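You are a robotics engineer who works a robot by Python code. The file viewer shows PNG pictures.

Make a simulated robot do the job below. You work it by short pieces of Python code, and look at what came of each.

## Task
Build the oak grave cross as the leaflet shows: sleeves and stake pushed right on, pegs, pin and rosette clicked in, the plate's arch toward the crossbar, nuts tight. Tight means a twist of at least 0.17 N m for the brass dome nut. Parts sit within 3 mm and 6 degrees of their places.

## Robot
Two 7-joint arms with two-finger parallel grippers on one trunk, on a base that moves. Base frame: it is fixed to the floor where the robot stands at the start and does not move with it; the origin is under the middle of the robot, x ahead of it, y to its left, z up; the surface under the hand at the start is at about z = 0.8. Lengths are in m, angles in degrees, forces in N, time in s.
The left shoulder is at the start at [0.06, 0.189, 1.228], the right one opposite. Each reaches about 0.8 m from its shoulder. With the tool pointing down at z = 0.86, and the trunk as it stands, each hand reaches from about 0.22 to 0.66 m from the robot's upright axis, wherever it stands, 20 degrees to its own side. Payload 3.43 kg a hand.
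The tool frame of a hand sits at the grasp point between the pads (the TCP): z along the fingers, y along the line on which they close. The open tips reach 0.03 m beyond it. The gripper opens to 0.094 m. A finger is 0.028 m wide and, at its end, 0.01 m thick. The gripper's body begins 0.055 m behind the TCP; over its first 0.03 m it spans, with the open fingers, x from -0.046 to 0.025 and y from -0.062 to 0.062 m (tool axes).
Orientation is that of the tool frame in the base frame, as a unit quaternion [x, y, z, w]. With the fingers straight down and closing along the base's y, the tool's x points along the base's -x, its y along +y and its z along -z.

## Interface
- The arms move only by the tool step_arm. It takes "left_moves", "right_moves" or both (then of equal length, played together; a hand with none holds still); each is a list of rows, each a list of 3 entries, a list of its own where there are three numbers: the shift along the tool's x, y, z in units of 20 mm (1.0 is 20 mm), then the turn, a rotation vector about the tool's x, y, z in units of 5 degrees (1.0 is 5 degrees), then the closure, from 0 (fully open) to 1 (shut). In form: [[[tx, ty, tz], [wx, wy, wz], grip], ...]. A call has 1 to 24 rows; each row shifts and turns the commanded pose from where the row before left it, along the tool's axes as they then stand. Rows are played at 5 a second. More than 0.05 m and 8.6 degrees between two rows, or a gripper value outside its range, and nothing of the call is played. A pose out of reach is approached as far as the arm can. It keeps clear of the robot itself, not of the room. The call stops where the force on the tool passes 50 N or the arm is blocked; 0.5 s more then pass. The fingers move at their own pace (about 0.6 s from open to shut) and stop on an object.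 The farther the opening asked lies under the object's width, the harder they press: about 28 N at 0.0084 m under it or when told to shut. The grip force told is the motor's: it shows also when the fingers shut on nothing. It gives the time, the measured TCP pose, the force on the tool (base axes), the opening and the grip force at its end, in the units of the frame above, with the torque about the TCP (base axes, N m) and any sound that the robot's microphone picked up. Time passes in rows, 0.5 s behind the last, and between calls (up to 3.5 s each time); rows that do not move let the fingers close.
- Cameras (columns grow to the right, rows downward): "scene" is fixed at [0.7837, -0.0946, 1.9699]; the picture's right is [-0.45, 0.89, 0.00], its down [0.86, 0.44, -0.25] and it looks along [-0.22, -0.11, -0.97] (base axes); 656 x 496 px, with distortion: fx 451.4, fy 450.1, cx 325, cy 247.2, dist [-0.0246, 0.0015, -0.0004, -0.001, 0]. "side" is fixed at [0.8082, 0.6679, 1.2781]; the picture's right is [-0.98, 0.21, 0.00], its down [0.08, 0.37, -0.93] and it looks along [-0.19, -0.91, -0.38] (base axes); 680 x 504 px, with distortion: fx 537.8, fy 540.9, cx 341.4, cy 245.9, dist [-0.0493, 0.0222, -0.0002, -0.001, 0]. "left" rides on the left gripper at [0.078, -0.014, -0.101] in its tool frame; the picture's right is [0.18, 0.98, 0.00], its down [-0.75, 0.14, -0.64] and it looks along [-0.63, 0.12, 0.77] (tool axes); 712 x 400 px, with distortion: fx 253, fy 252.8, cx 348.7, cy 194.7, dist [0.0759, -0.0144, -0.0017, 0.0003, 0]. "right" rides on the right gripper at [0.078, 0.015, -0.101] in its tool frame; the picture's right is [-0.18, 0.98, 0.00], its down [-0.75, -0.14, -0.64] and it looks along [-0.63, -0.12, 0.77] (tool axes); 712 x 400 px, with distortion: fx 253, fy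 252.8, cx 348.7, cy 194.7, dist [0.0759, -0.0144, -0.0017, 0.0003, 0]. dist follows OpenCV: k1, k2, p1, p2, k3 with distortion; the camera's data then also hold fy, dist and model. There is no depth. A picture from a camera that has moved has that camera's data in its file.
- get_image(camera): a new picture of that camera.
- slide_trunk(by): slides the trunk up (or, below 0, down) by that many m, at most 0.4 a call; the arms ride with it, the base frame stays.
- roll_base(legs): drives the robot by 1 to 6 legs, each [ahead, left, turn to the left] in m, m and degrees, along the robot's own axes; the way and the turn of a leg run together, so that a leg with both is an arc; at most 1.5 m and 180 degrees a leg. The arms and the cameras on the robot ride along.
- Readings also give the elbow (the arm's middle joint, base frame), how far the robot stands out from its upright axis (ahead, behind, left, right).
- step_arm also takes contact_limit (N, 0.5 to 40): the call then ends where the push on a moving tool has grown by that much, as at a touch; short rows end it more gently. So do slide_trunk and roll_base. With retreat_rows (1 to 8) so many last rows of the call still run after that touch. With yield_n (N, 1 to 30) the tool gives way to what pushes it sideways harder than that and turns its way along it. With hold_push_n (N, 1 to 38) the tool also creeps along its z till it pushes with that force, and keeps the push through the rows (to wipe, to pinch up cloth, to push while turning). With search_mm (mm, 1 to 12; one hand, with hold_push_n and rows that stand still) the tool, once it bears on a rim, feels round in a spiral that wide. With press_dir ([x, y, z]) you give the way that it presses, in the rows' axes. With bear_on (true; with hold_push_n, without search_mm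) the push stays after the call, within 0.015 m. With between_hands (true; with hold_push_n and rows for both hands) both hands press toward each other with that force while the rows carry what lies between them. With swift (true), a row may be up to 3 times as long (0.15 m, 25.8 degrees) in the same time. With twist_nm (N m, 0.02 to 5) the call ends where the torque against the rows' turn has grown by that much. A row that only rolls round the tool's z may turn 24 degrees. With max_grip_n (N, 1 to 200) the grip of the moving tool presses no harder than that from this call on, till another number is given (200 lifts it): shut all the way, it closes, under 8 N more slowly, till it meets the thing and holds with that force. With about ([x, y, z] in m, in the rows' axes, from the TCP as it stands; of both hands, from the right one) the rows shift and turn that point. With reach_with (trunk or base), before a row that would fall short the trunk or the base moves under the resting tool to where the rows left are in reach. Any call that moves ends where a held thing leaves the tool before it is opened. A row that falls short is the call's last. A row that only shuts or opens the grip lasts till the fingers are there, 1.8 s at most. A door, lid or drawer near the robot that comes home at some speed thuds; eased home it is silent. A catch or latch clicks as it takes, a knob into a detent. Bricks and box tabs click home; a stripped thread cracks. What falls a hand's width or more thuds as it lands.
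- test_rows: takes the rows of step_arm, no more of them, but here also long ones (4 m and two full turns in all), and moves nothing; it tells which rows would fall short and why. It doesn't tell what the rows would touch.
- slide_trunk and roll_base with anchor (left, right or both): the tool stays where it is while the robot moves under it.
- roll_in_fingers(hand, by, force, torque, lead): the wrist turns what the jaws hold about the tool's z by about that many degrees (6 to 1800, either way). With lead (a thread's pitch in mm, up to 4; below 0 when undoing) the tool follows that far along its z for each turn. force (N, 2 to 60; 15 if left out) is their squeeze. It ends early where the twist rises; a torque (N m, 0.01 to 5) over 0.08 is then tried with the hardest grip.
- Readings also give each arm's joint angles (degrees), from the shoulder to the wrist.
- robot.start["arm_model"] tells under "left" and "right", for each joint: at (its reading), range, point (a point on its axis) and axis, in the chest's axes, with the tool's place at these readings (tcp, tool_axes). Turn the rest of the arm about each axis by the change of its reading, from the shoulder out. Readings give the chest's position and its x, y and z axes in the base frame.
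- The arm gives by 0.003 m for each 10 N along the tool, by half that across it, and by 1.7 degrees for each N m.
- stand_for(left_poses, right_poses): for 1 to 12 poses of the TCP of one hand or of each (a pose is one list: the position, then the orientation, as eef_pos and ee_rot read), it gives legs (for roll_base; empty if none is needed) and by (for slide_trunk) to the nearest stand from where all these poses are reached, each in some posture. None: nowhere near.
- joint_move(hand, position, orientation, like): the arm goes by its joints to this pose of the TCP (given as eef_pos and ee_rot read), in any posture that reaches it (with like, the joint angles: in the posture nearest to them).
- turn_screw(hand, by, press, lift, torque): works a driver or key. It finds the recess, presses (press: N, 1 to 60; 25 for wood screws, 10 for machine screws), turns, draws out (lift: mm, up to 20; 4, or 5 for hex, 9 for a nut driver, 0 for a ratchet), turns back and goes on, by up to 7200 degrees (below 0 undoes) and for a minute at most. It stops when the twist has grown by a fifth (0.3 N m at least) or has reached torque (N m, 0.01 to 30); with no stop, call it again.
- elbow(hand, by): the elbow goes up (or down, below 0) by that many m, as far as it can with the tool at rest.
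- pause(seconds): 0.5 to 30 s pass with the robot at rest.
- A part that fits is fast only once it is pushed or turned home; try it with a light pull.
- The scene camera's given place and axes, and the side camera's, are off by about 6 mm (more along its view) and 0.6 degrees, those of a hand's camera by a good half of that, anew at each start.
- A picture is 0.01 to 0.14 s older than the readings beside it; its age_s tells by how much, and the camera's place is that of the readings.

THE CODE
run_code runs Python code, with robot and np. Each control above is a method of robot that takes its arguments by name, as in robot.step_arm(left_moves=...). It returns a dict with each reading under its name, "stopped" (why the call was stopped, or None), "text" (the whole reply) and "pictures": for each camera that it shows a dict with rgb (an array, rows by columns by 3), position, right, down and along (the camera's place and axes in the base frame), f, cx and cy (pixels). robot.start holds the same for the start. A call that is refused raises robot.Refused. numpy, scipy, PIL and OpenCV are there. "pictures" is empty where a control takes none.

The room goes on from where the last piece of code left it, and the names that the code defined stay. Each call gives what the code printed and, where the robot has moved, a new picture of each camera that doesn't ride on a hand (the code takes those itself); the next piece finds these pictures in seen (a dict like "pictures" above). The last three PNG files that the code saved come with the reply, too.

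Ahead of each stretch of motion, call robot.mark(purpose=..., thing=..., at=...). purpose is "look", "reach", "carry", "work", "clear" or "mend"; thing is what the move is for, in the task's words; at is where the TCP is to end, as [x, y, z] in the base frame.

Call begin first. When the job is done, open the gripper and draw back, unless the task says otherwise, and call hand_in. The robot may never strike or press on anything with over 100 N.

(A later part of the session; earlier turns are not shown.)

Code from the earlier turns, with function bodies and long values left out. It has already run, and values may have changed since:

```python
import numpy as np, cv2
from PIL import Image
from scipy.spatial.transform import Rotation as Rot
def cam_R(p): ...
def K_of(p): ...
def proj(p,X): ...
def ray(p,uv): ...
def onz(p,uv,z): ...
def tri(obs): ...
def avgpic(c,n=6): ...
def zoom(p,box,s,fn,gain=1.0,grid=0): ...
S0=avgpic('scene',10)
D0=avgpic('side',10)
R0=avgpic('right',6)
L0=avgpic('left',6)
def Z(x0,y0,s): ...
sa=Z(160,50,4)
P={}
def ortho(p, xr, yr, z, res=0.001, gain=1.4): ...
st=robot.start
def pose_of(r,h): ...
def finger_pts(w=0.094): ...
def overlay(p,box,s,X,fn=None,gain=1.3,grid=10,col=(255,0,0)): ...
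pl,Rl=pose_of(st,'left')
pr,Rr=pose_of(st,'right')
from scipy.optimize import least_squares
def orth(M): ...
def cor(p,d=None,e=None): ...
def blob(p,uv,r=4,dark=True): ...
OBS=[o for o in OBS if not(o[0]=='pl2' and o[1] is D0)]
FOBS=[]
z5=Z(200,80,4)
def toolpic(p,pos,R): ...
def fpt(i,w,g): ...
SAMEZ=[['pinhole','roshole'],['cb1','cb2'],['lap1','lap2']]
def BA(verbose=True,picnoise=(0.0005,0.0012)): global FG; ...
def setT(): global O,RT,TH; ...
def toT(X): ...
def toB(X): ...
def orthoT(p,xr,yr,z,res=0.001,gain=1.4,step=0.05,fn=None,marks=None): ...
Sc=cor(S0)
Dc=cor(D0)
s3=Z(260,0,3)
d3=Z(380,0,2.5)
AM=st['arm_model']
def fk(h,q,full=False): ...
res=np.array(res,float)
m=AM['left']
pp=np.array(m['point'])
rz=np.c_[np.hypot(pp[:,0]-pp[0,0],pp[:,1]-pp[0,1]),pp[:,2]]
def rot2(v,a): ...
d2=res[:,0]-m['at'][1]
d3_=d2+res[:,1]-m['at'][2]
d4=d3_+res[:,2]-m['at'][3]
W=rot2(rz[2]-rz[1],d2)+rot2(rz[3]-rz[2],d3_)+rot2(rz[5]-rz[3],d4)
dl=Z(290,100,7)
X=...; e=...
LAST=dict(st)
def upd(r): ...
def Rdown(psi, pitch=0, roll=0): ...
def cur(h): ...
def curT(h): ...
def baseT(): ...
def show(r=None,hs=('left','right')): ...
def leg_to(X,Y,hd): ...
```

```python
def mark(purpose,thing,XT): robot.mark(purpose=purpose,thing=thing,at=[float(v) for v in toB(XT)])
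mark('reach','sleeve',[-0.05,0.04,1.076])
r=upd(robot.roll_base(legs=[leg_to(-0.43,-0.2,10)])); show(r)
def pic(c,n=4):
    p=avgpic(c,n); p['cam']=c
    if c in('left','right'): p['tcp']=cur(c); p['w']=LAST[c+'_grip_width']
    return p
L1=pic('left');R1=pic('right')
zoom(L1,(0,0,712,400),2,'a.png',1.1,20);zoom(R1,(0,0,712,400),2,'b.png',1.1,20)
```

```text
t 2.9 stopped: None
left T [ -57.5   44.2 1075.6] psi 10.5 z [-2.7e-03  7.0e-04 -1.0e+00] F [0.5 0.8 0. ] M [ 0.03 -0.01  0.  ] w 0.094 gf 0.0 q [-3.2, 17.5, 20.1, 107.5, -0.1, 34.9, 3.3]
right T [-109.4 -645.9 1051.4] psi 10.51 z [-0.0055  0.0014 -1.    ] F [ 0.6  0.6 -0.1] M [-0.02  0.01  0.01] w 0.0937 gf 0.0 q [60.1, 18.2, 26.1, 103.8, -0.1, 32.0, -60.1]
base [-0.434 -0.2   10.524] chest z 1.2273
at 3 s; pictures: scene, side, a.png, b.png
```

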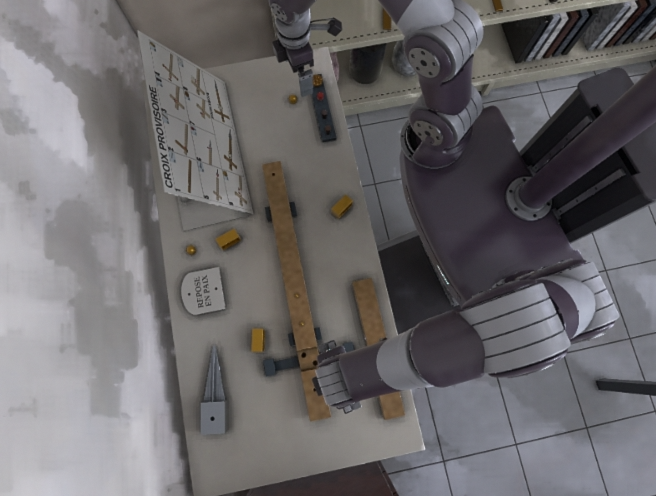

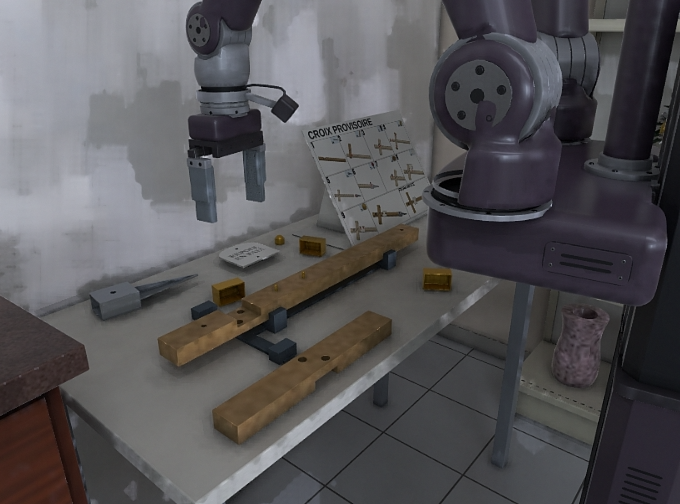

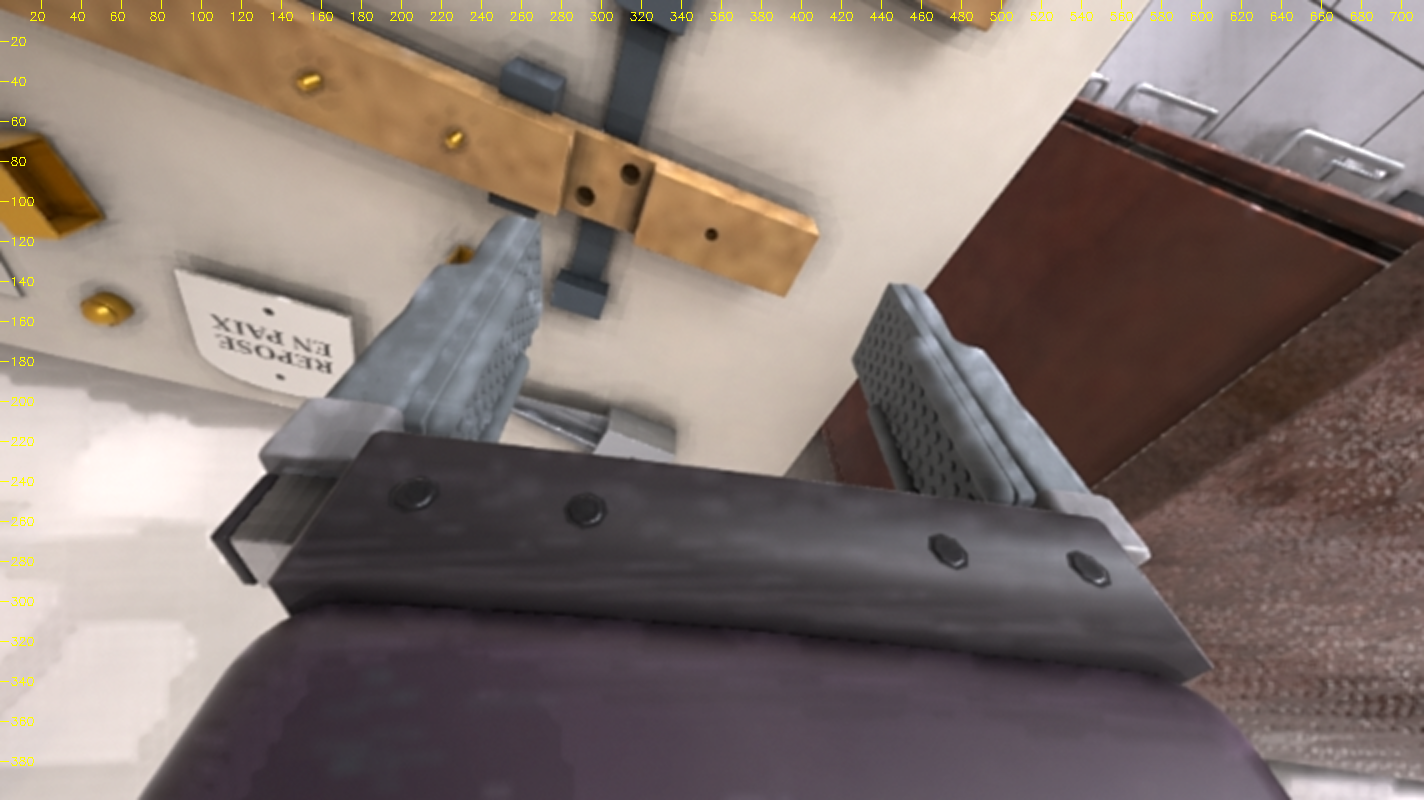

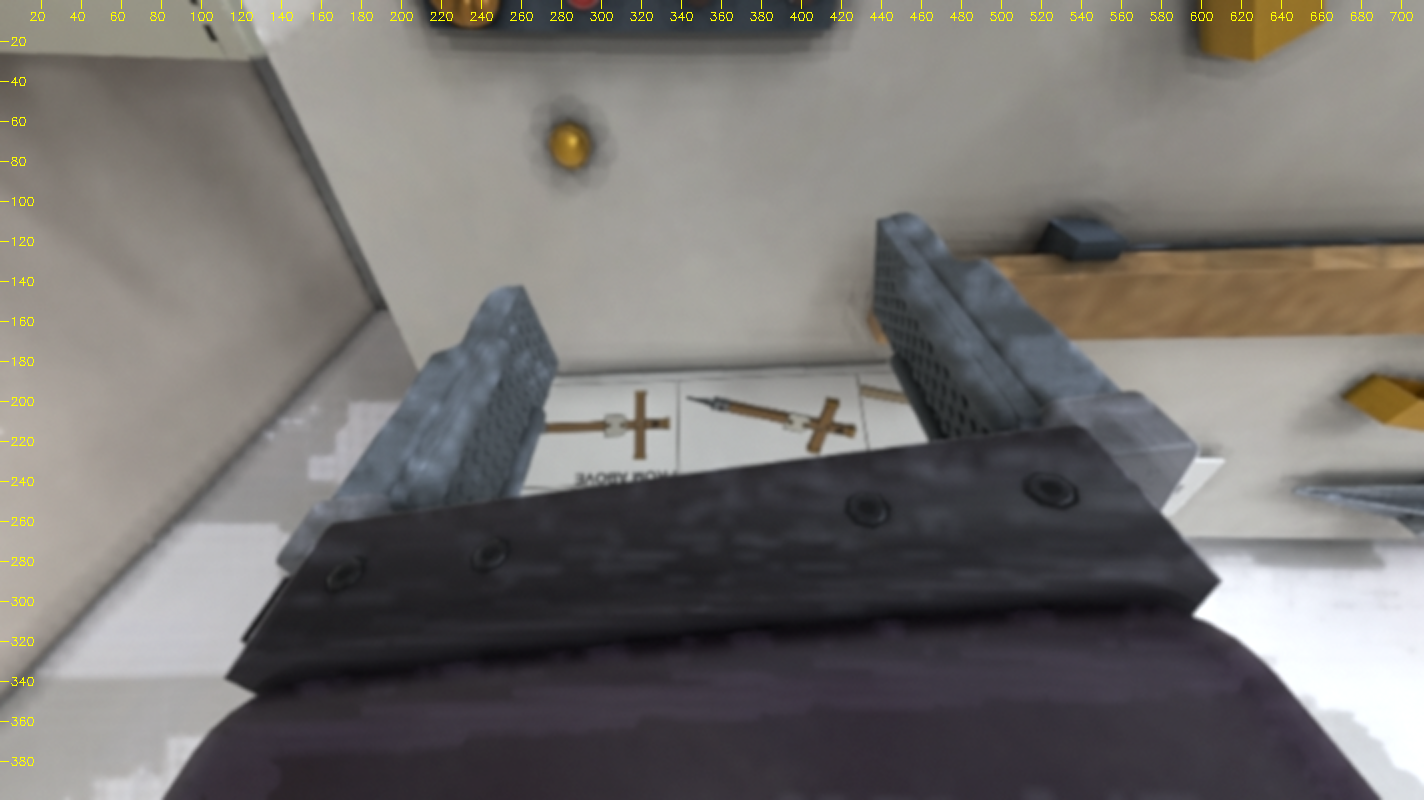

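```python
def pc(p): return cor(p,None,p.get('e'))
def addblob(p,k,r=5,uv=None,s=0.3,add=True):
    pr_=proj(cor(p),P[k])[0]
    b=blob(p,pr_ if uv is None else uv,r); b=blob(p,b,r)
    print(k,'pred',pr_.round(1),'seen',np.round(b,1),'diff',(np.array(b)-pr_).round(1))
    if add: OBS.append((k,p,b,s))
    return b
z0=Z(0,0,2)
addblob(L1,'roshole',6,z0(712,234)); addblob(L1,'lap1',7,z0(585,195),0.4); addblob(L1,'lap2',7,z0(630,174),0.4); addblob(L1,'pl1',4,z0(280,377)); addblob(L1,'pl2',4,z0(268,311))
for p,k,uv in [(L1,'head1',(786,297)),(L1,'head2',(819,236)),(L1,'plc1',(174,268)),(L1,'plc2',(352,315)),(L1,'stud1',(305,84)),(L1,'stud2',(451,143)),(R1,'stktip',(1294,491)),(R1,'plc2',(1225,460))]:
    print(k,(np.array(z0(*uv))-proj(cor(p),P[k])[0]).round(1)); OBS.append((k,p,z0(*uv),1.0))
sd=BA()
for k in ['pinhole','roshole','lap1','lap2','cb1','cb2','pl1','pl2','stud1','stud2','slA1','slA2','slA3','slA4','head1','head2']: print(k,(toT(P[k])*1e3).round(1),(sd[k]*1e3).round(1))
```

```text
roshole pred [354.5 117.8] seen [355.4 116.8] diff [ 0.9 -1.1]
lap1 pred [291.6  98.3] seen [292.2  97.2] diff [ 0.6 -1.1]
lap2 pred [315.   88.2] seen [315.3  86.4] diff [ 0.3 -1.9]
pl1 pred [139.4 188.5] seen [139.6 188. ] diff [ 0.2 -0.5]
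pl2 pred [133.5 155.9] seen [133.9 155.4] diff [ 0.4 -0.5]
head1 [ 2.4 -0.4]
head2 [ 1.7 -0.7]
plc1 [-0.9 -1.9]
plc2 [ 1.8 -1.6]
stud1 [ 1.4 -0.9]
stud2 [ 0.2 -0.9]
stktip [1.5 0.4]
plc2 [0.5 0.1]
cost 25.7 n 161
scene [ 0.2  7.8 10.5] [ 0.14  0.27 -0.47] sd [3.4 3.4 2.3] [0.18 0.17 0.07]
side [ 4.8 -3.2  0.7] [-0.04 -0.41 -0.17] sd [1.5 2.  1.6] [0.06 0.07 0.1 ]
left [-3.9  2.9  3.6] [ 0.32  0.03 -0.05] sd [0.6 1.5 1.8] [0.21 0.13 0.12]
right [-3.2  2.9  5.1] [ 0.14 -0.03 -0.33] sd [0.6 1.5 2. ] [0.2  0.13 0.13]
FG [-0.5  0.9 -0.9 -0.5  0.1]
bad []
picnoise [[0.11, 0.11, -0.04, 0.02, -0.02, -0.02], [0.04, 0.03, 0.09, 0.0, -0.02, -0.01], [-0.21, 0.18, 0.06, 0.02, 0.02, 0.01], [-0.01, -0.05, 0.02, -0.01, 0.01, 0.01]]
pinhole [ 2.000e-01 -4.852e+02  8.521e+02] [0.9 0.6 2.1]
roshole [-3.000e-01  7.180e+01  8.521e+02] [1.1 0.7 2.2]
lap1 [ 11.2 -12.2 837.2] [1.  0.7 2.3]
lap2 [-12.4  12.4 837.2] [1.1 0.7 2.3]
cb1 [-159.    16.4  829.6] [1.  0.7 2.2]
cb2 [-182.8   -8.   829.6] [1.  0.7 2.2]
pl1 [ 269.3 -220.1  819.2] [1.  1.3 2.5]
pl2 [ 199.8 -220.5  818.8] [1.  1.2 2.5]
stud1 [-2.000e-01 -1.548e+02  8.639e+02] [1.  1.2 2.5]
stud2 [  0.  -85.1 864. ] [1.1 1.2 2.5]
slA1 [133.8 -45.2 836.1] [1.4 1.6 2.7]
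slA2 [106.  -40.8 836.1] [1.4 1.6 2.7]
slA3 [ 95.7 -94.4 836. ] [1.3 1.5 2.7]
slA4 [ 123.8 -100.5  834.5] [1.4 1.6 2.7]
head1 [ 24.4 138.6 849.9] [1.5 1.3 2.6]
head2 [-24.4 137.8 851.8] [1.4 1.1 2.5]
at 3 s; pictures: none, as the robot has not moved
```

```python
GRIP={'left':0.0,'right':0.0}
def gw(w): return float(np.clip(1-w/0.094,0,1))
def state(h,near=None):
    p,R=cur(h); A=RT.T@R@np.diag([-1.,1,-1])
    # A = Rz(psi) * D * Ry(pitch)Rx(roll) * D
    best=None
    def f(v): return Rot.from_matrix(Rdown(*v).T@R).as_rotvec()
    s=least_squares(f,[curT(h)[1],0,0]).x
    if near is not None: s[0]+=360*np.round((near-s[0])/360)
    return np.r_[toT(p),s,GRIP[h]]
def W(x,y,z,psi,g,pitch=0,roll=0): return np.array([x,y,z,psi,pitch,roll,g],float)
def dense(pts,rad=0.04):
    pts=[np.array(p,float) for p in pts]; out=[pts[0]]
    def seg(a,b): return [a+(b-a)*t for t in np.linspace(0,1,60)[1:]]
    for i in range(1,len(pts)-1):
        a,b,c=pts[i-1:i+2]
        ra=rad[i-1] if hasattr(rad,'__len__') else rad
        fa=min(0.5 if i>1 else 0.8,ra/max(np.linalg.norm(b[:3]-a[:3]),1e-9)); fc=min(0.5 if i<len(pts)-2 else 0.8,ra/max(np.linalg.norm(c[:3]-b[:3]),1e-9))
        p0=b+(a-b)*fa; p2=b+(c-b)*fc
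        out+=seg(out[-1],p0)
        out+=[(1-t)**2*p0+2*t*(1-t)*b+t*t*p2 for t in np.linspace(0,1,60)[1:]]
    out+=seg(out[-1],pts[-1]); return np.array(out)
def timed(D,v=0.042,w=7.8,n=None,ease=1.5):
    c=np.maximum(np.linalg.norm(np.diff(D[:,:3],axis=0),axis=1)/v,np.linalg.norm(np.diff(D[:,3:6],axis=0),axis=1)/w)+1e-6
    s=np.r_[0,np.cumsum(c)]; L=s[-1]
    nn=int(np.ceil(L+ease)) if n is None else n
    if n==0: return max(nn,1)
    t=np.arange(nn)+0.5; e=max(ease,1e-6)*(nn/max(L+ease,1) if n else 1)
    sp=np.minimum(1,np.minimum(t,nn-t)/e); u=np.cumsum(sp)/sp.sum()*L
    return np.array([np.interp(u,s,D[:,k]) for k in range(7)]).T
def torows(s0,S):
    rows=[]; p=toB(s0[:3]); R=Rdown(*s0[3:6])
    for s in S:
        p2=toB(s[:3]); R2=Rdown(*s[3:6])
        rows.append([(R.T@(p2-p)/0.02).tolist(),(np.degrees(Rot.from_matrix(R.T@R2).as_rotvec())/5).tolist(),float(np.clip(s[6],0,1))]); p,R=p2,R2
    return rows
def plan(left=None,right=None,v=0.042,w=7.8,rad=0.04,ease=1.5,tail=0,near={}):
    Ds={}
    for h,wp in(('left',left),('right',right)):
        if wp is not None:
            s0=state(h,near.get(h,wp[0][3])); Ds[h]=(s0,dense([s0]+list(wp),rad))
    n=max(timed(D,v,w,0,ease) for s0,D in Ds.values())
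    out={}
    for h,(s0,D) in Ds.items():
        S=timed(D,v,w,n,ease); S=np.vstack([S]+[S[-1:]]*tail); out[h+'_moves']=torows(s0,S)
    return out
def play(rows,test=False,quiet=False,**kw):
    n=len(next(iter(rows.values())))
    if test:
        print(n,'rows'); r=robot.test_rows(**{k:v[:24] for k,v in rows.items()}); print(r['text']); return r
    k=int(np.ceil(n/24)); m=int(np.ceil(n/k))
    for i in range(0,n,m):
        r=upd(robot.step_arm(**{kk:v[i:i+m] for kk,v in rows.items()},**kw))
        for kk,v in rows.items(): GRIP[kk[:-6]]=v[i:i+m][-1][2]
        if r['stopped']: break
    if not quiet: show(r,[k[:-6] for k in rows])
    return r
A_=np.mean([toT(P[k]) for k in['slA1','slA2','slA3','slA4']],0); print(A_)
rows=plan(left=[W(A_[0]-0.01,A_[1],0.95,-10.6,gw(0.07)),W(A_[0],A_[1],0.895,-10.6,gw(0.07))],right=[W(-0.11,-0.30,0.98,70,gw(0.08))])
play(rows,test=True)
```

```text
[ 0.11484728 -0.07022087  0.83566313]
1 rows
every row is in reach
at 3 s; pictures: scene, side
```

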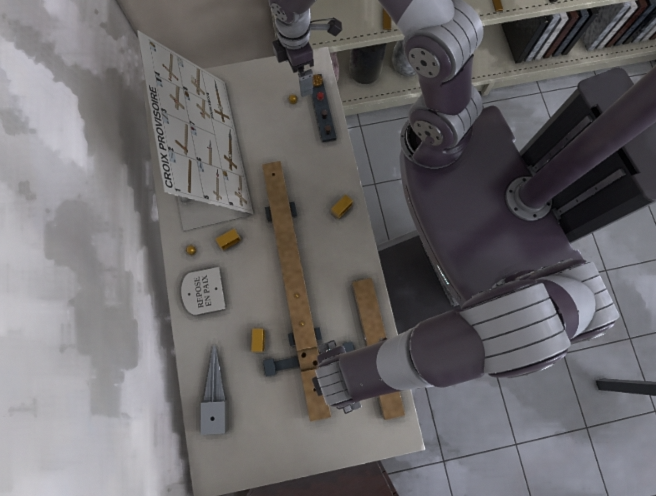

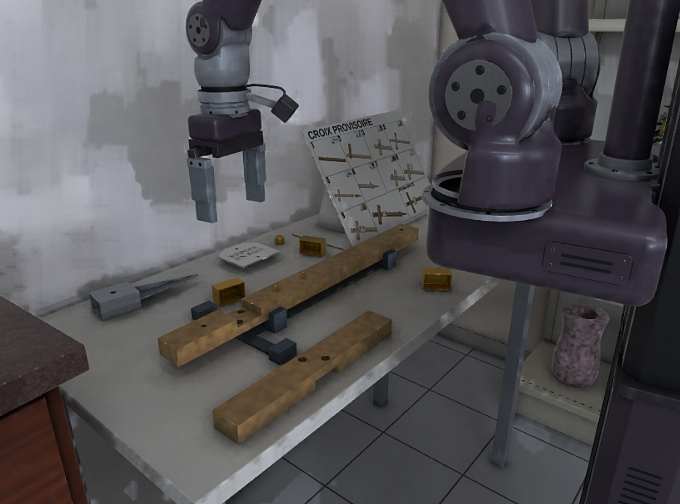

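```python
def timed(D,v=0.042,w=7.8,n=None,ease=1.5):
    c=np.maximum(np.linalg.norm(np.diff(D[:,:3],axis=0),axis=1)/v,np.linalg.norm(np.diff(D[:,3:6],axis=0),axis=1)/w)+1e-6
    s=np.r_[0,np.cumsum(c)]; L=s[-1]
    n0=int(np.ceil(L+ease))
    if n==0: return max(n0,1)
    nn=n or n0
    t=np.arange(nn)+0.5; e=max(ease,1e-6)*nn/n0
    sp=np.minimum(1,np.minimum(t,nn-t)/e); u=np.cumsum(sp)/sp.sum()*L
    return np.array([np.interp(u,s,D[:,k]) for k in range(7)]).T
rows=plan(left=[W(A_[0]-0.01,A_[1],0.95,-10.6,gw(0.07)),W(A_[0],A_[1],0.895,-10.6,gw(0.07))],right=[W(-0.11,-0.30,0.98,70,gw(0.08))])
for k,v in rows.items():
    print(k,[ (round(np.linalg.norm(a[0])*20,1),round(np.linalg.norm(a[1])*5,1),round(a[2],2)) for a in v])
play(rows,test=True)
```

```text
left_moves [(np.float64(10.2), np.float64(0.9), 0.01), (np.float64(30.6), np.float64(2.8), 0.04), (np.float64(34.1), np.float64(3.1), 0.08), (np.float64(34.1), np.float64(3.1), 0.12), (np.float64(34.1), np.float64(3.1), 0.16), (np.float64(34.1), np.float64(3.1), 0.19), (np.float64(34.0), np.float64(3.0), 0.23), (np.float64(33.8), np.float64(1.9), 0.25), (np.float64(30.5), np.float64(0.4), 0.26), (np.float64(10.2), np.float64(0.0), 0.26)]
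right_moves [(np.float64(13.6), np.float64(2.3), 0.01), (np.float64(40.8), np.float64(6.9), 0.02), (np.float64(40.8), np.float64(6.9), 0.04), (np.float64(40.8), np.float64(6.9), 0.06), (np.float64(40.8), np.float64(6.9), 0.07), (np.float64(40.8), np.float64(6.9), 0.09), (np.float64(40.8), np.float64(6.9), 0.11), (np.float64(40.8), np.float64(6.9), 0.13), (np.float64(40.8), np.float64(6.9), 0.14), (np.float64(13.6), np.float64(2.3), 0.15)]
10 rows
every row is in reach
at 3 s; pictures: scene, side
```

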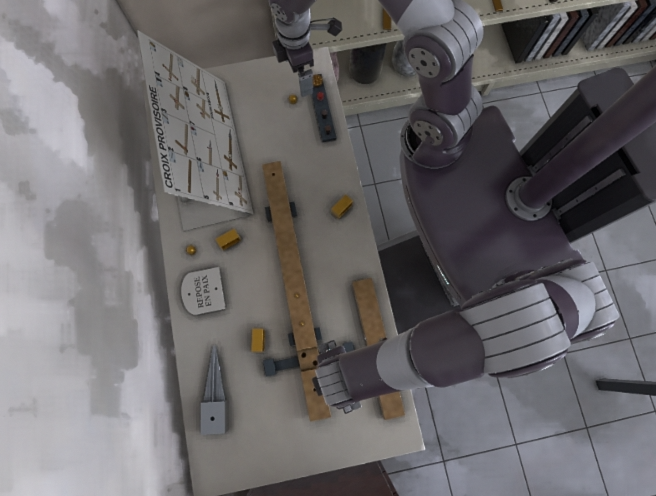

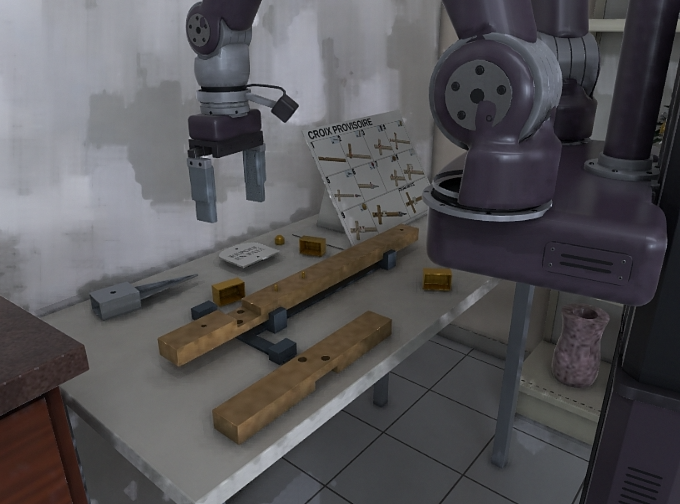

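```python
mark('reach','sleeve',[A_[0],A_[1],0.895])
r=play(rows)
L2=pic('left');R2=pic('right')
overlay(cor(L2),(160,0,560,260),3.5,[P[k] for k in['slA1','slA2','slA3','slA4','plc2','pl2','stktip']],'a.png',1.2,20)
overlay(cor(R2),(0,0,712,400),2,[P[k] for k in P if toT(P[k])[1]>-0.4],'b.png',1.2,20);
```

```text
t 6.2 stopped: None
   ["left joints allow a turn about the tool's z of: [170.0, -170.0]", "right joints allow a turn about the tool's z of: [220.0, -280.0]"]
left T [113.3 -71.6 897.6] psi -10.79 z [-0.0026  0.0012 -1.    ] F [-0.6 -0.1 -0.1] M [ 0.04  0.   -0.01] w 0.07 gf 0.0 q [-17.9, 71.0, 9.7, 54.7, 0.0, 44.6, -3.4]
right T [-112.4 -300.5  979.3] psi 69.91 z [ 0.0062 -0.0012 -1.    ] F [ 0.3 -0.2 -0.5] M [-0.02  0.02  0.01] w 0.0795 gf 0.1 q [-7.5, 11.6, 41.5, 121.4, -2.0, 5.2, -49.9]
base [-0.434 -0.2   10.524] chest z 1.2273
at 6 s; pictures: scene, side, a.png, b.png
```

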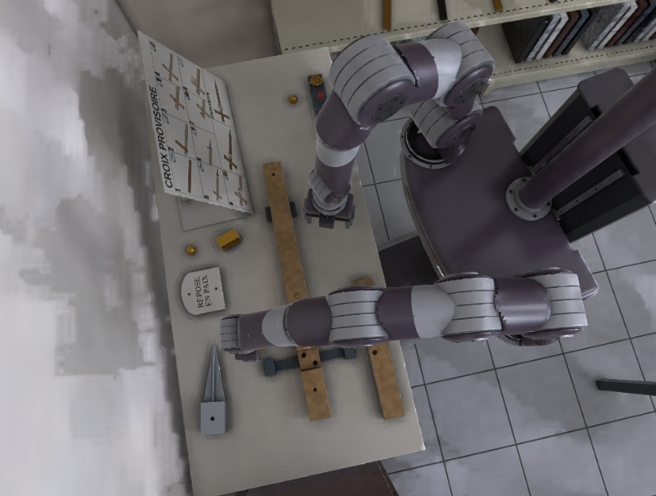

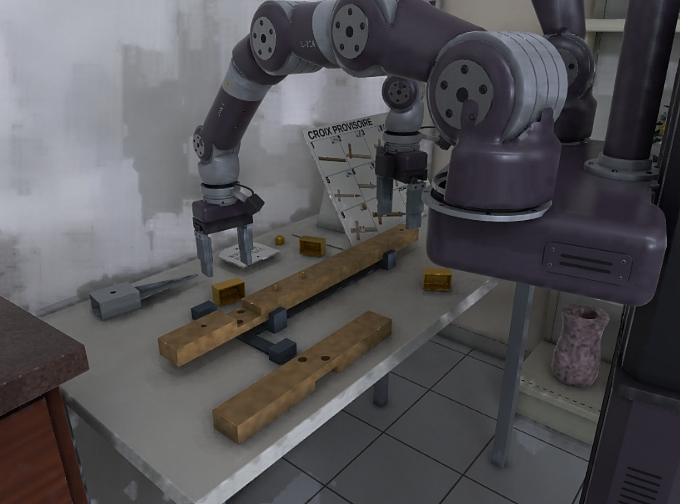

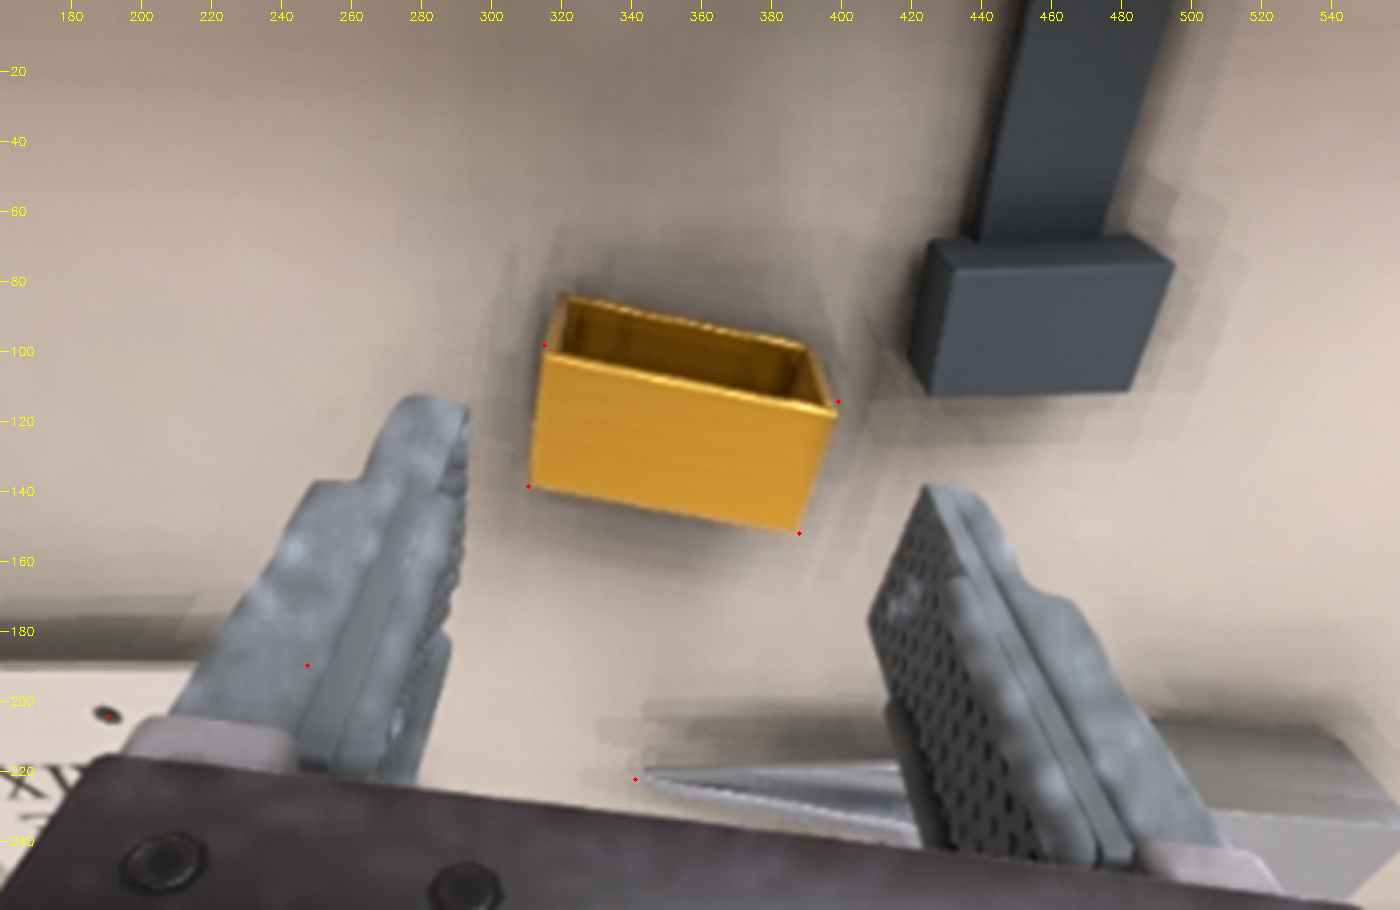

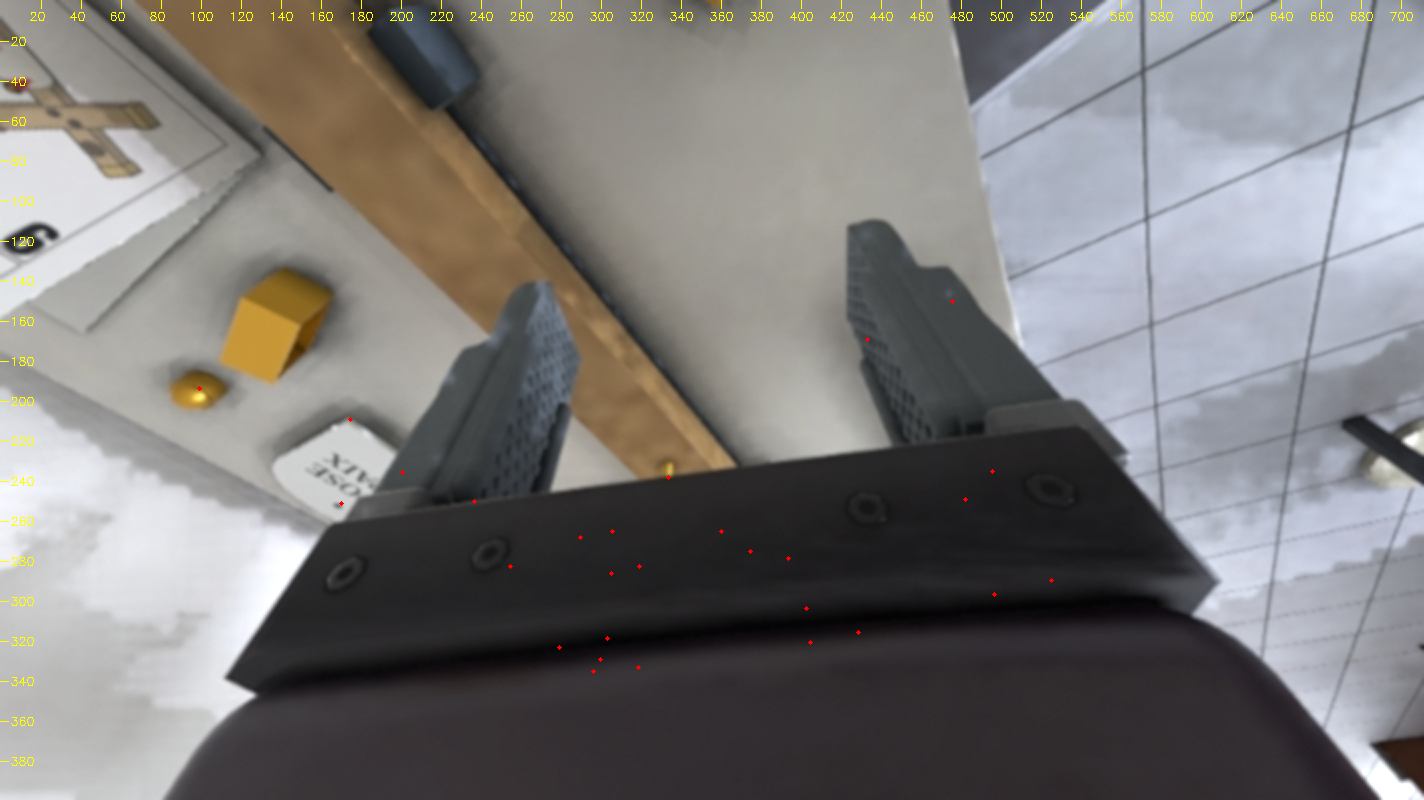

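```python
z=Z(160,0,3.5)
for k,uv in dict(slA3=(544,351),slA2=(838,411),slA1=(795,531),slA4=(530,486)).items(): OBS.append((k,L2,z(*uv),0.7))
addblob(L2,'pl2',6,z(107,714))
addblob(R2,'pl1',3,z0(339,505),0.5)
for i,uv in {4:(469,405),0:(924,484),1:(867,621)}.items(): FOBS.append((L2,L2['tcp'],0.07,i,z(*uv),1.2))
SAMEZ+= [['slA1','slA2','slA3','slA4'],['pl1','pl2']]
sd=BA()
for k in ['roshole','lap1','lap2','cb1','cb2','pl1','pl2','slA1','slA2','slA3','slA4']: print(k,(toT(P[k])*1e3).round(1),(sd[k]*1e3).round(1))
def onx(p,uv,p0,n):
    d=ray(p,uv); o=np.array(p['position']); return o+d*(((p0-o)@n)/(d@n))[:,None]
e=P['slA2']-P['slA3']; n=np.cross(e,[0,0,1]); n/=np.linalg.norm(n)
print('bottom front',(toT(onx(pc(L2),[z(560,293),z(810,344)],P['slA2'],n))*1e3).round(1))
c=[toT(P[k]) for k in['slA1','slA2','slA3','slA4']]; A_=np.mean(c,0)
e=(c[1]-c[2])+(c[0]-c[3]); print(A_,np.degrees(np.arctan2(e[1],e[0])),np.linalg.norm(e)/2,np.linalg.norm(c[0]-c[1]+c[3]-c[2])/2)
```

```text
pl2 pred [190.4 204.2] seen [190.4 203.8] diff [ 0.  -0.4]
pl1 pred [170.1 251.1] seen [168.5 252.4] diff [-1.5  1.4]
cost 35.1 n 183
scene [-0.4  6.5 10.5] [ 0.18  0.23 -0.51] sd [3.3 3.  2.2] [0.15 0.17 0.06]
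side [ 4.8 -3.5  0.8] [-0.04 -0.43 -0.19] sd [1.4 2.  1.4] [0.06 0.07 0.09]
left [-4.8  2.8  3.4] [ 0.36  0.01 -0.07] sd [0.5 1.4 1.8] [0.18 0.11 0.11]
right [-3.5  2.9  5.8] [ 0.01 -0.11 -0.45] sd [0.5 1.4 1.8] [0.17 0.09 0.1 ]
FG [-0.5  0.9 -0.9 -0.6  0.3]
bad []
picnoise [[0.03, 0.2, -0.02, 0.03, -0.01, -0.02], [0.06, -0.02, 0.1, -0.0, -0.02, -0.02], [-0.11, 0.16, 0.03, 0.01, 0.03, -0.01], [-0.04, -0.03, 0.05, -0.01, 0.01, 0.0], [0.12, 0.08, -0.08, 0.01, -0.01, 0.02], [0.1, -0.13, 0.09, -0.02, -0.02, -0.01]]
roshole [-1.000e-01  7.120e+01  8.521e+02] [0.9 0.6 2.1]
lap1 [ 11.4 -12.8 837.3] [0.8 0.7 2.2]
lap2 [-12.3  11.9 837.2] [0.9 0.6 2.2]
cb1 [-158.9   16.1  829.7] [0.8 0.6 2.1]
cb2 [-182.7   -8.3  829.7] [0.8 0.6 2.1]
pl1 [ 269.5 -220.9  819.1] [0.8 1.  2.3]
pl2 [ 199.5 -221.   819.1] [0.7 0.9 2.3]
slA1 [134.  -46.5 835.6] [0.9 0.9 2.3]
slA2 [108.  -41.2 835.7] [0.9 0.8 2.3]
slA3 [ 96.7 -95.2 835.6] [0.8 0.8 2.3]
slA4 [ 123.3 -100.6  835.6] [0.8 0.9 2.3]
bottom front [[ 96.8 -95.  803.6]
 [107.8 -42.2 802.4]]
[ 0.1155057  -0.07087893  0.83562327] 78.52046982723648 0.05517189634687537 0.02680544781765257
at 6 s; pictures: none, as the robot has not moved
```

```python
def griprow(g): return [[0,0,0],[0,0,0],float(g)]
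mark('reach','sleeve',[A_[0],A_[1],0.839])
rows=plan(left=[W(A_[0],A_[1],0.87,-11.5,gw(0.068)),W(A_[0],A_[1],0.839,-11.5,gw(0.068))],v=0.025,ease=1)
rows['left_moves']+=[griprow(gw(0.068)),griprow(1)]
r=play(rows)
L3=pic('left')
overlay(cor(L3),(200,40,520,260),4,[P[k] for k in['slA1','slA2','slA3','slA4']],'a.png',1.2,20);
```

```text
t 8.3 stopped: None
   ["left joints allow a turn about the tool's z of: [160.0, -170.0]"]
left T [115.7 -69.  837.7] psi -11.36 z [-7.0e-04  1.9e-03 -1.0e+00] F [-1.  -0.2  0.6] M [ 0.02 -0.    0.  ] w 0.0596 gf 28.4 q [-17.8, 82.4, 7.7, 45.6, -0.1, 44.2, -3.9]
base [-0.434 -0.2   10.524] chest z 1.2273
at 8 s; pictures: scene, side, a.png
```

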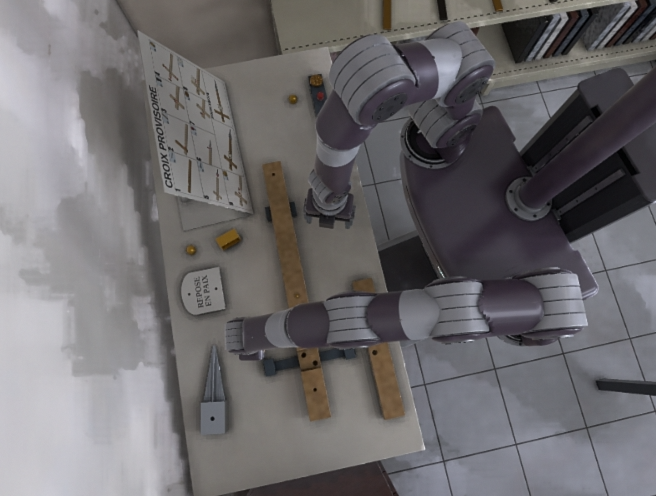

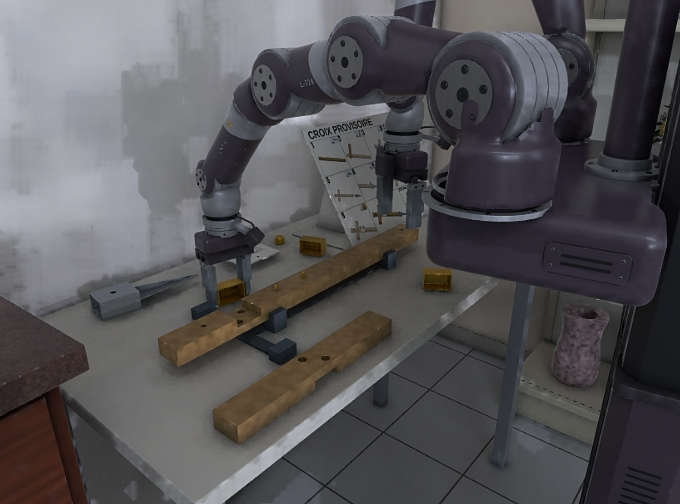

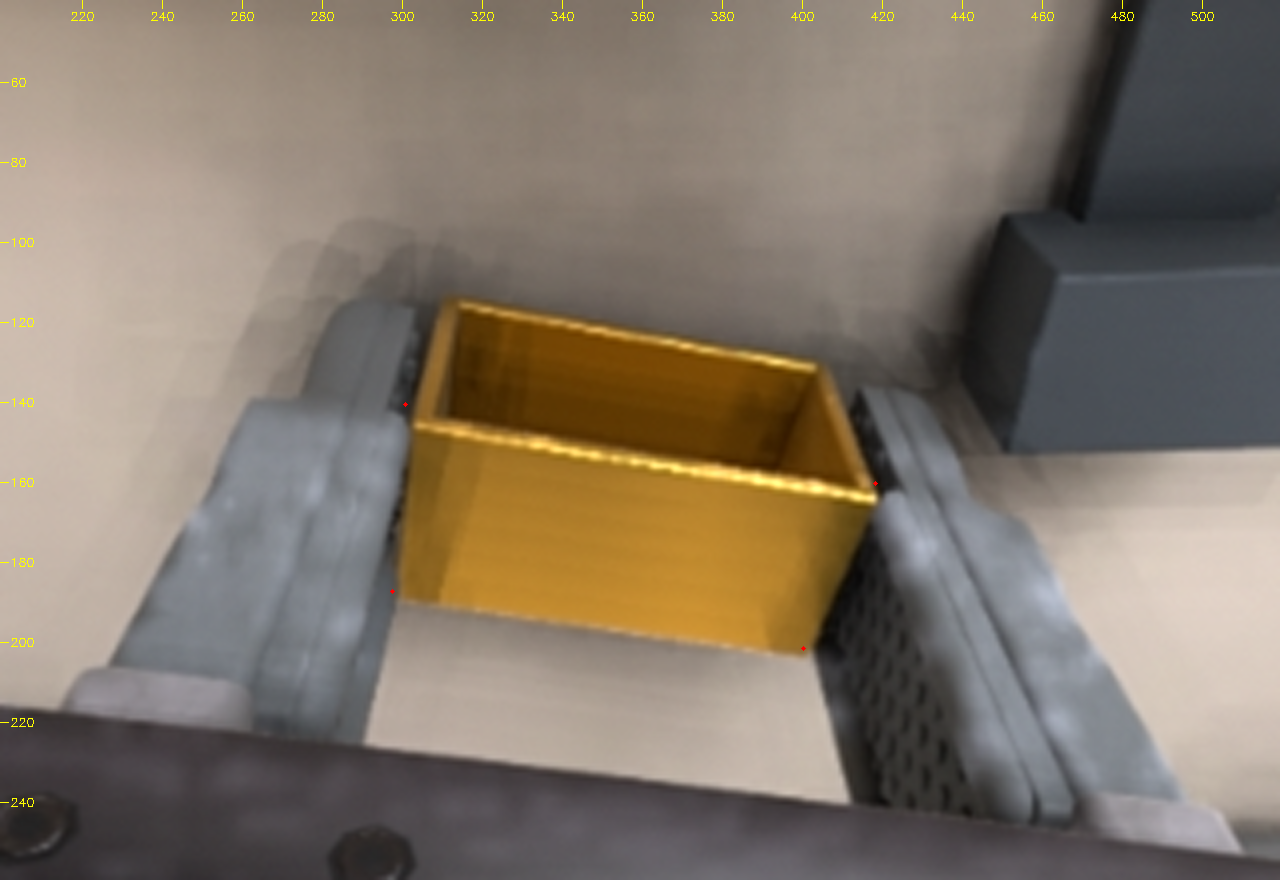

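```python
def tool_on(p,uv,axis,val):
    pos,R=p['tcp']; X=onx(cor(p),uv,pos+R[:,axis]*val,R[:,axis]); return (X-pos)@R
z4_=Z(200,40,4)
print('rail R',(tool_on(L3,[z4_(882,492),z4_(900,492),z4_(860,388),z4_(1030,815)],0,0.0138)*1e3).round(1))
print('rail L',(tool_on(L3,[z4_(403,412),z4_(385,410),z4_(417,308)],0,0.0138)*1e3).round(1))
print('rail R L2',(tool_on(L2,[z(945,580),z(962,577),z(924,484)],0,0.0138)*1e3).round(1))
print('rail R L2 back',(tool_on(L2,[z(886,703),z(867,621)],0,-0.0132)*1e3).round(1))
print('sleeve top',(tool_on(L3,[z4_(413,420),z4_(879,492),z4_(806,657),z4_(397,600)],2,0.0021)*1e3).round(1))
zoom(L1,(400,120,560,270),7,'a.png',1.3,20);
```

```text
rail R [[ 13.8  25.6  -1. ]
 [ 13.8  27.9  -0.4]
 [ 13.8  28.3  25.2]
 [ 13.8  27.3 -47.6]]
rail L [[ 13.8 -29.3  -0.4]
 [ 13.8 -31.2  -0.7]
 [ 13.8 -31.2  26. ]]
rail R L2 [[13.8 33.4  1.9]
 [13.8 36.2  3.4]
 [13.8 37.  30.2]]
rail R L2 back [[-13.2  36.    7.3]
 [-13.2  36.9  29.6]]
sleeve top [[ 11.5 -28.4   2.1]
 [ 11.9  26.6   2.1]
 [-15.   26.5   2.1]
 [-15.1 -28.8   2.1]]
at 8 s; pictures: a.png
```

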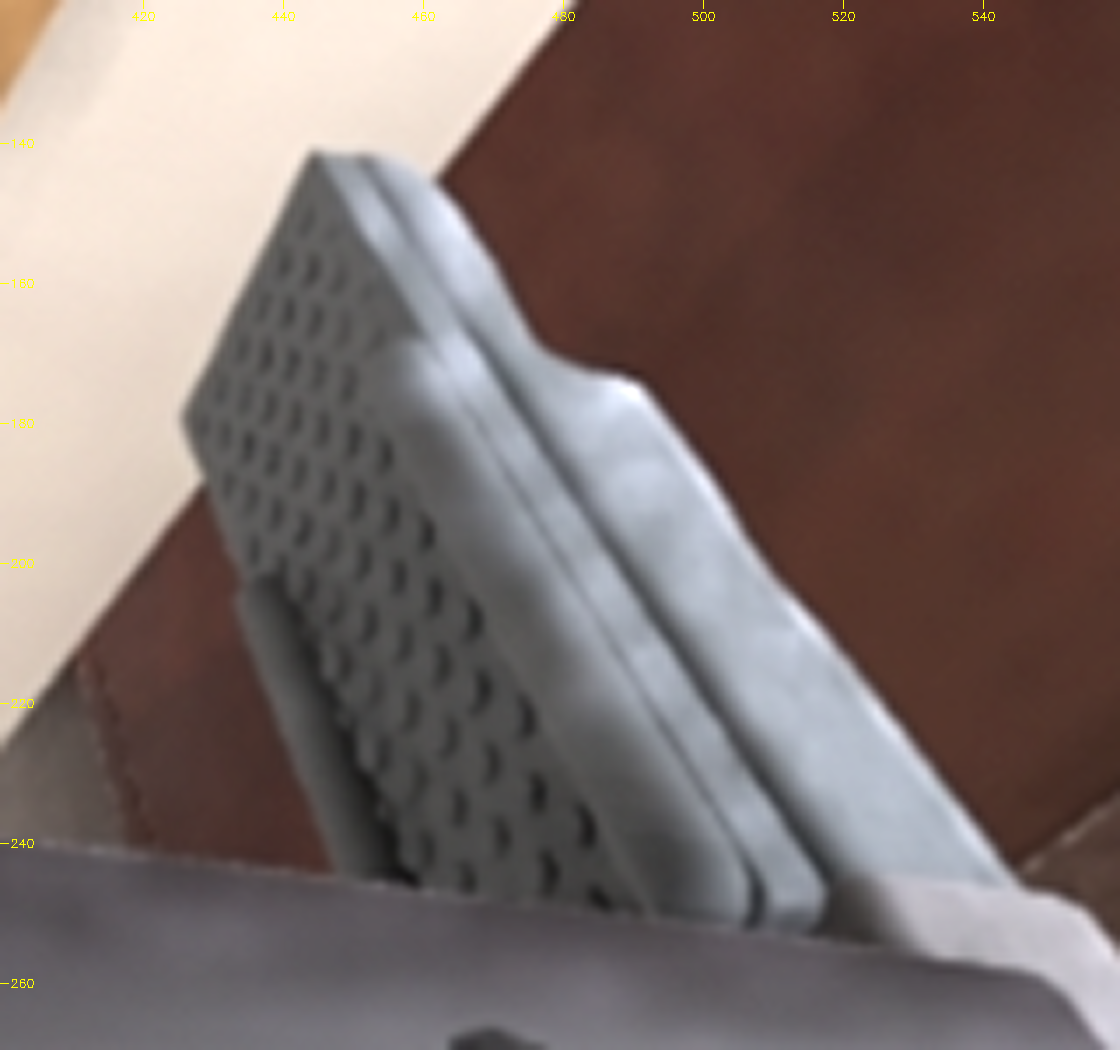

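```python
for i in range(3):
    r=robot.get_image(camera='left'); p=r['pictures']['left']
    print({k:r[k] for k in r if k in('time','left_eef_pos','left_ee_rot','left_grip_width')},p['position'],p['age_s'])
print(r['text'])
print(LAST['left_eef_pos'],LAST['left_ee_rot'])
L0['tcp']=(pl,Rl);R0['tcp']=(pr,Rr)
for p in [L0,L1,L2,L3,R0,R1,R2]:
    pos,R=p['tcp']; print(p['cam'],((p['position']-pos)@R*1e3).round(2),(cam_R(p)@R).round(4).ravel())
```

```text
{} [ 0.7722 -0.209   0.9387] 0.018
{} [ 0.7722 -0.209   0.9387] 0.018
{} [ 0.7722 -0.209   0.9387] 0.018
taken
[0.82, -0.2703, 0.8377] [0.523, 0.852, 0.001, 0.0]
left [  77.5   -13.9  -100.46] [ 0.1838  0.983   0.0034 -0.7547  0.1434 -0.6401 -0.6298  0.115   0.7683]
left [  78.09  -15.15 -100.92] [ 0.1852  0.9827 -0.0023 -0.7546  0.1409 -0.6409 -0.6294  0.1205  0.7676]
left [ 78.53 -12.54 -99.79] [ 0.1828  0.9831 -0.     -0.7526  0.1399 -0.6434 -0.6325  0.1177  0.7655]
left [  76.4   -14.7  -100.95] [ 1.842e-01  9.830e-01 -9.000e-04 -7.541e-01  1.407e-01 -6.415e-01
 -6.303e-01  1.189e-01  7.672e-01]
right [  77.1   16.7 -100.9] [-1.834e-01  9.830e-01  9.000e-04 -7.558e-01 -1.403e-01 -6.396e-01
 -6.286e-01 -1.179e-01  7.687e-01]
right [ 78.19  16.21 -99.96] [-1.845e-01  9.828e-01 -6.000e-04 -7.520e-01 -1.415e-01 -6.439e-01
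 -6.328e-01 -1.184e-01  7.652e-01]
right [  76.08   15.13 -101.97] [-0.1838  0.9829 -0.0017 -0.7537 -0.1421 -0.6417 -0.631  -0.1166  0.7671]
at 8 s; pictures: none, as the robot has not moved
```

```python
def mount(h):
    s=-1 if h=='left' else 1
    t=np.array([0.0776,s*0.0145,-0.1007]); al=np.array([-0.6305,-s*0.118,0.7672]); al/=np.linalg.norm(al)
    ri=np.array([al[1],-al[0],0]); ri/=np.linalg.norm(ri); dn=np.cross(al,ri)
    return t,np.array([ri,dn,al])
def tcp_from(p):
    t,M=mount(p['cam']); R=orth(cam_R(p)).T@M
    return np.array(p['position'])-R@t,R
def st_of(pos,R,near=None):
    A=RT.T@R; psi=np.degrees(np.arctan2(-A[1,0],-A[0,0]))
    s=least_squares(lambda v:Rot.from_matrix(Rdown(*v).T@R).as_rotvec(),[psi,0,0]).x
    if near is not None: s[0]+=360*np.round((near-s[0])/360)
    return np.r_[toT(pos),s]
np.set_printoptions(suppress=True,linewidth=200)
SC=np.array([1e3,1e3,1e3,1,1,1])
for p in [L0,L1,L2,L3,R0,R1,R2]:
    print(p['cam'],(st_of(*tcp_from(p))*SC).round(2),(st_of(*p['tcp'])*SC).round(2))
```

```text
left [-479.48 -114.44 1075.63   51.71    0.06   -0.02] [-479.32 -114.58 1076.     51.72   -0.     -0.23]
left [ -58.07   43.72 1075.76   10.58    0.21   -0.19] [ -57.51   44.16 1075.6    10.5     0.15   -0.07]
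left [113.05 -69.54 896.9  -10.86   0.02  -0.07] [113.34 -71.55 897.6  -10.79   0.16  -0.04]
left [116.87 -69.31 837.94 -11.35   0.07  -0.15] [115.74 -68.99 837.7  -11.36   0.06  -0.1 ]
right [ -65.52 -665.47 1052.21   51.76    0.14    0.03] [ -63.95 -667.04 1052.2    51.72    0.      0.  ]
right [-110.02 -644.33 1050.91   10.47    0.11   -0.13] [-109.44 -645.92 1051.4    10.5     0.3    -0.13]
right [-112.66 -298.75  980.59   69.92   -0.09    0.26] [-112.43 -300.52  979.3    69.91   -0.06    0.36]
at 8 s; pictures: none, as the robot has not moved
```

```python
for p in [L0,L1,L2,L3,R0,R1,R2]: p['tcp']=tcp_from(p)
def fixF(o):
    p=o[0]
    if p['cam'] in('left','right'): return (p,p['tcp'])+o[2:]
    return (p,L0['tcp'] if np.allclose(o[1][0],pl,atol=0.005) else R0['tcp'])+o[2:]
FOBS=[fixF(o) for o in FOBS]
for k,a,b in [('blk1',(930,395),(1010,453)),('blk2',(951,266),(1057,273)),('blk3',(929,239),(1004,215))]:
    OBS+=[(k,L2,z(*a),0.6),(k,L3,z4_(*b),0.6)]
OBS+=[('blk1',L1,z0(552,310),0.8)]
SAMEZ.append(['blk1','blk2'])
sd=BA(picnoise=(0.0006,0.001))
print([(k,(toT(P[k])*1e3).round(1)) for k in['blk1','blk2','blk3','roshole','slA1']])
print('rail R',(tool_on(L3,[z4_(882,492),z4_(900,492),z4_(860,388),z4_(1030,815)],0,0.0138)*1e3).round(1))
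print('rail L',(tool_on(L3,[z4_(403,412),z4_(385,410),z4_(417,308)],0,0.0138)*1e3).round(1))
print('rail R L2 back',(tool_on(L2,[z(886,703),z(867,621)],0,-0.0135)*1e3).round(1))
zt=L3['tcp'][0][2]-P['slA1'][2]
print('sleeve top',(tool_on(L3,[z4_(413,420),z4_(879,492),z4_(806,657),z4_(397,600)],2,zt)*1e3).round(1))
def pic(c,n=4):
    p=avgpic(c,n); p['cam']=c
    if c in('left','right'): p['tcp']=tcp_from(p); p['w']=LAST[c+'_grip_width']
    return p
```

```text
cost 34.2 n 189
scene [ 1.1  4.3 11.7] [ 0.34  0.28 -0.58] sd [3.3 2.9 2.2] [0.15 0.17 0.06]
side [ 4.5 -3.3  0.8] [-0.05 -0.44 -0.28] sd [1.4 2.  1.4] [0.06 0.07 0.08]
left [-3.9  2.4  3.2] [ 0.45  0.05 -0.1 ] sd [0.4 1.4 1.8] [0.17 0.11 0.11]
right [-1.   2.8  5.5] [ 0.09 -0.   -0.45] sd [0.5 1.4 1.7] [0.17 0.09 0.1 ]
FG [-0.4  0.9 -1.  -0.6  0. ]
bad [('left', 'blk1', array([-0.5, -2.2]), np.float64(2.771969050895038))]
picnoise [[-0.01, 0.36, 0.01, 0.02, -0.0, -0.01], [0.14, 0.12, 0.23, 0.01, -0.02, -0.0], [-0.38, 0.17, 0.12, 0.0, 0.02, -0.0], [-0.03, -0.08, 0.04, -0.01, 0.01, 0.01], [-0.09, 0.42, -0.09, 0.02, 0.01, -0.0], [0.05, -0.17, 0.07, -0.01, -0.01, -0.01], [0.03, -0.6, -0.24, -0.01, -0.0, 0.0]]
[('blk1', array([111.1, -19.9, 823.2])), ('blk2', array([ 87.6, -20.9, 823.2])), ('blk3', array([ 88.2, -20.5, 802.9])), ('roshole', array([ -0.3,  71.7, 852.6])), ('slA1', array([133.8, -46. , 836.3]))]
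rail R [[ 13.8  27.8   2. ]
 [ 13.8  30.1   2.6]
 [ 13.8  30.5  28.8]
 [ 13.8  29.6 -45.9]]
rail L [[ 13.8 -28.7   2.6]
 [ 13.8 -30.7   2.4]
 [ 13.8 -30.7  29.7]]
rail R L2 back [[-13.5  34.9   6.7]
 [-13.5  35.9  29. ]]
sleeve top [[ 13.6 -27.4   1.6]
 [ 13.9  27.3   1.6]
 [-12.9  27.2   1.6]
 [-12.9 -27.8   1.6]]
at 8 s; pictures: none, as the robot has not moved
```

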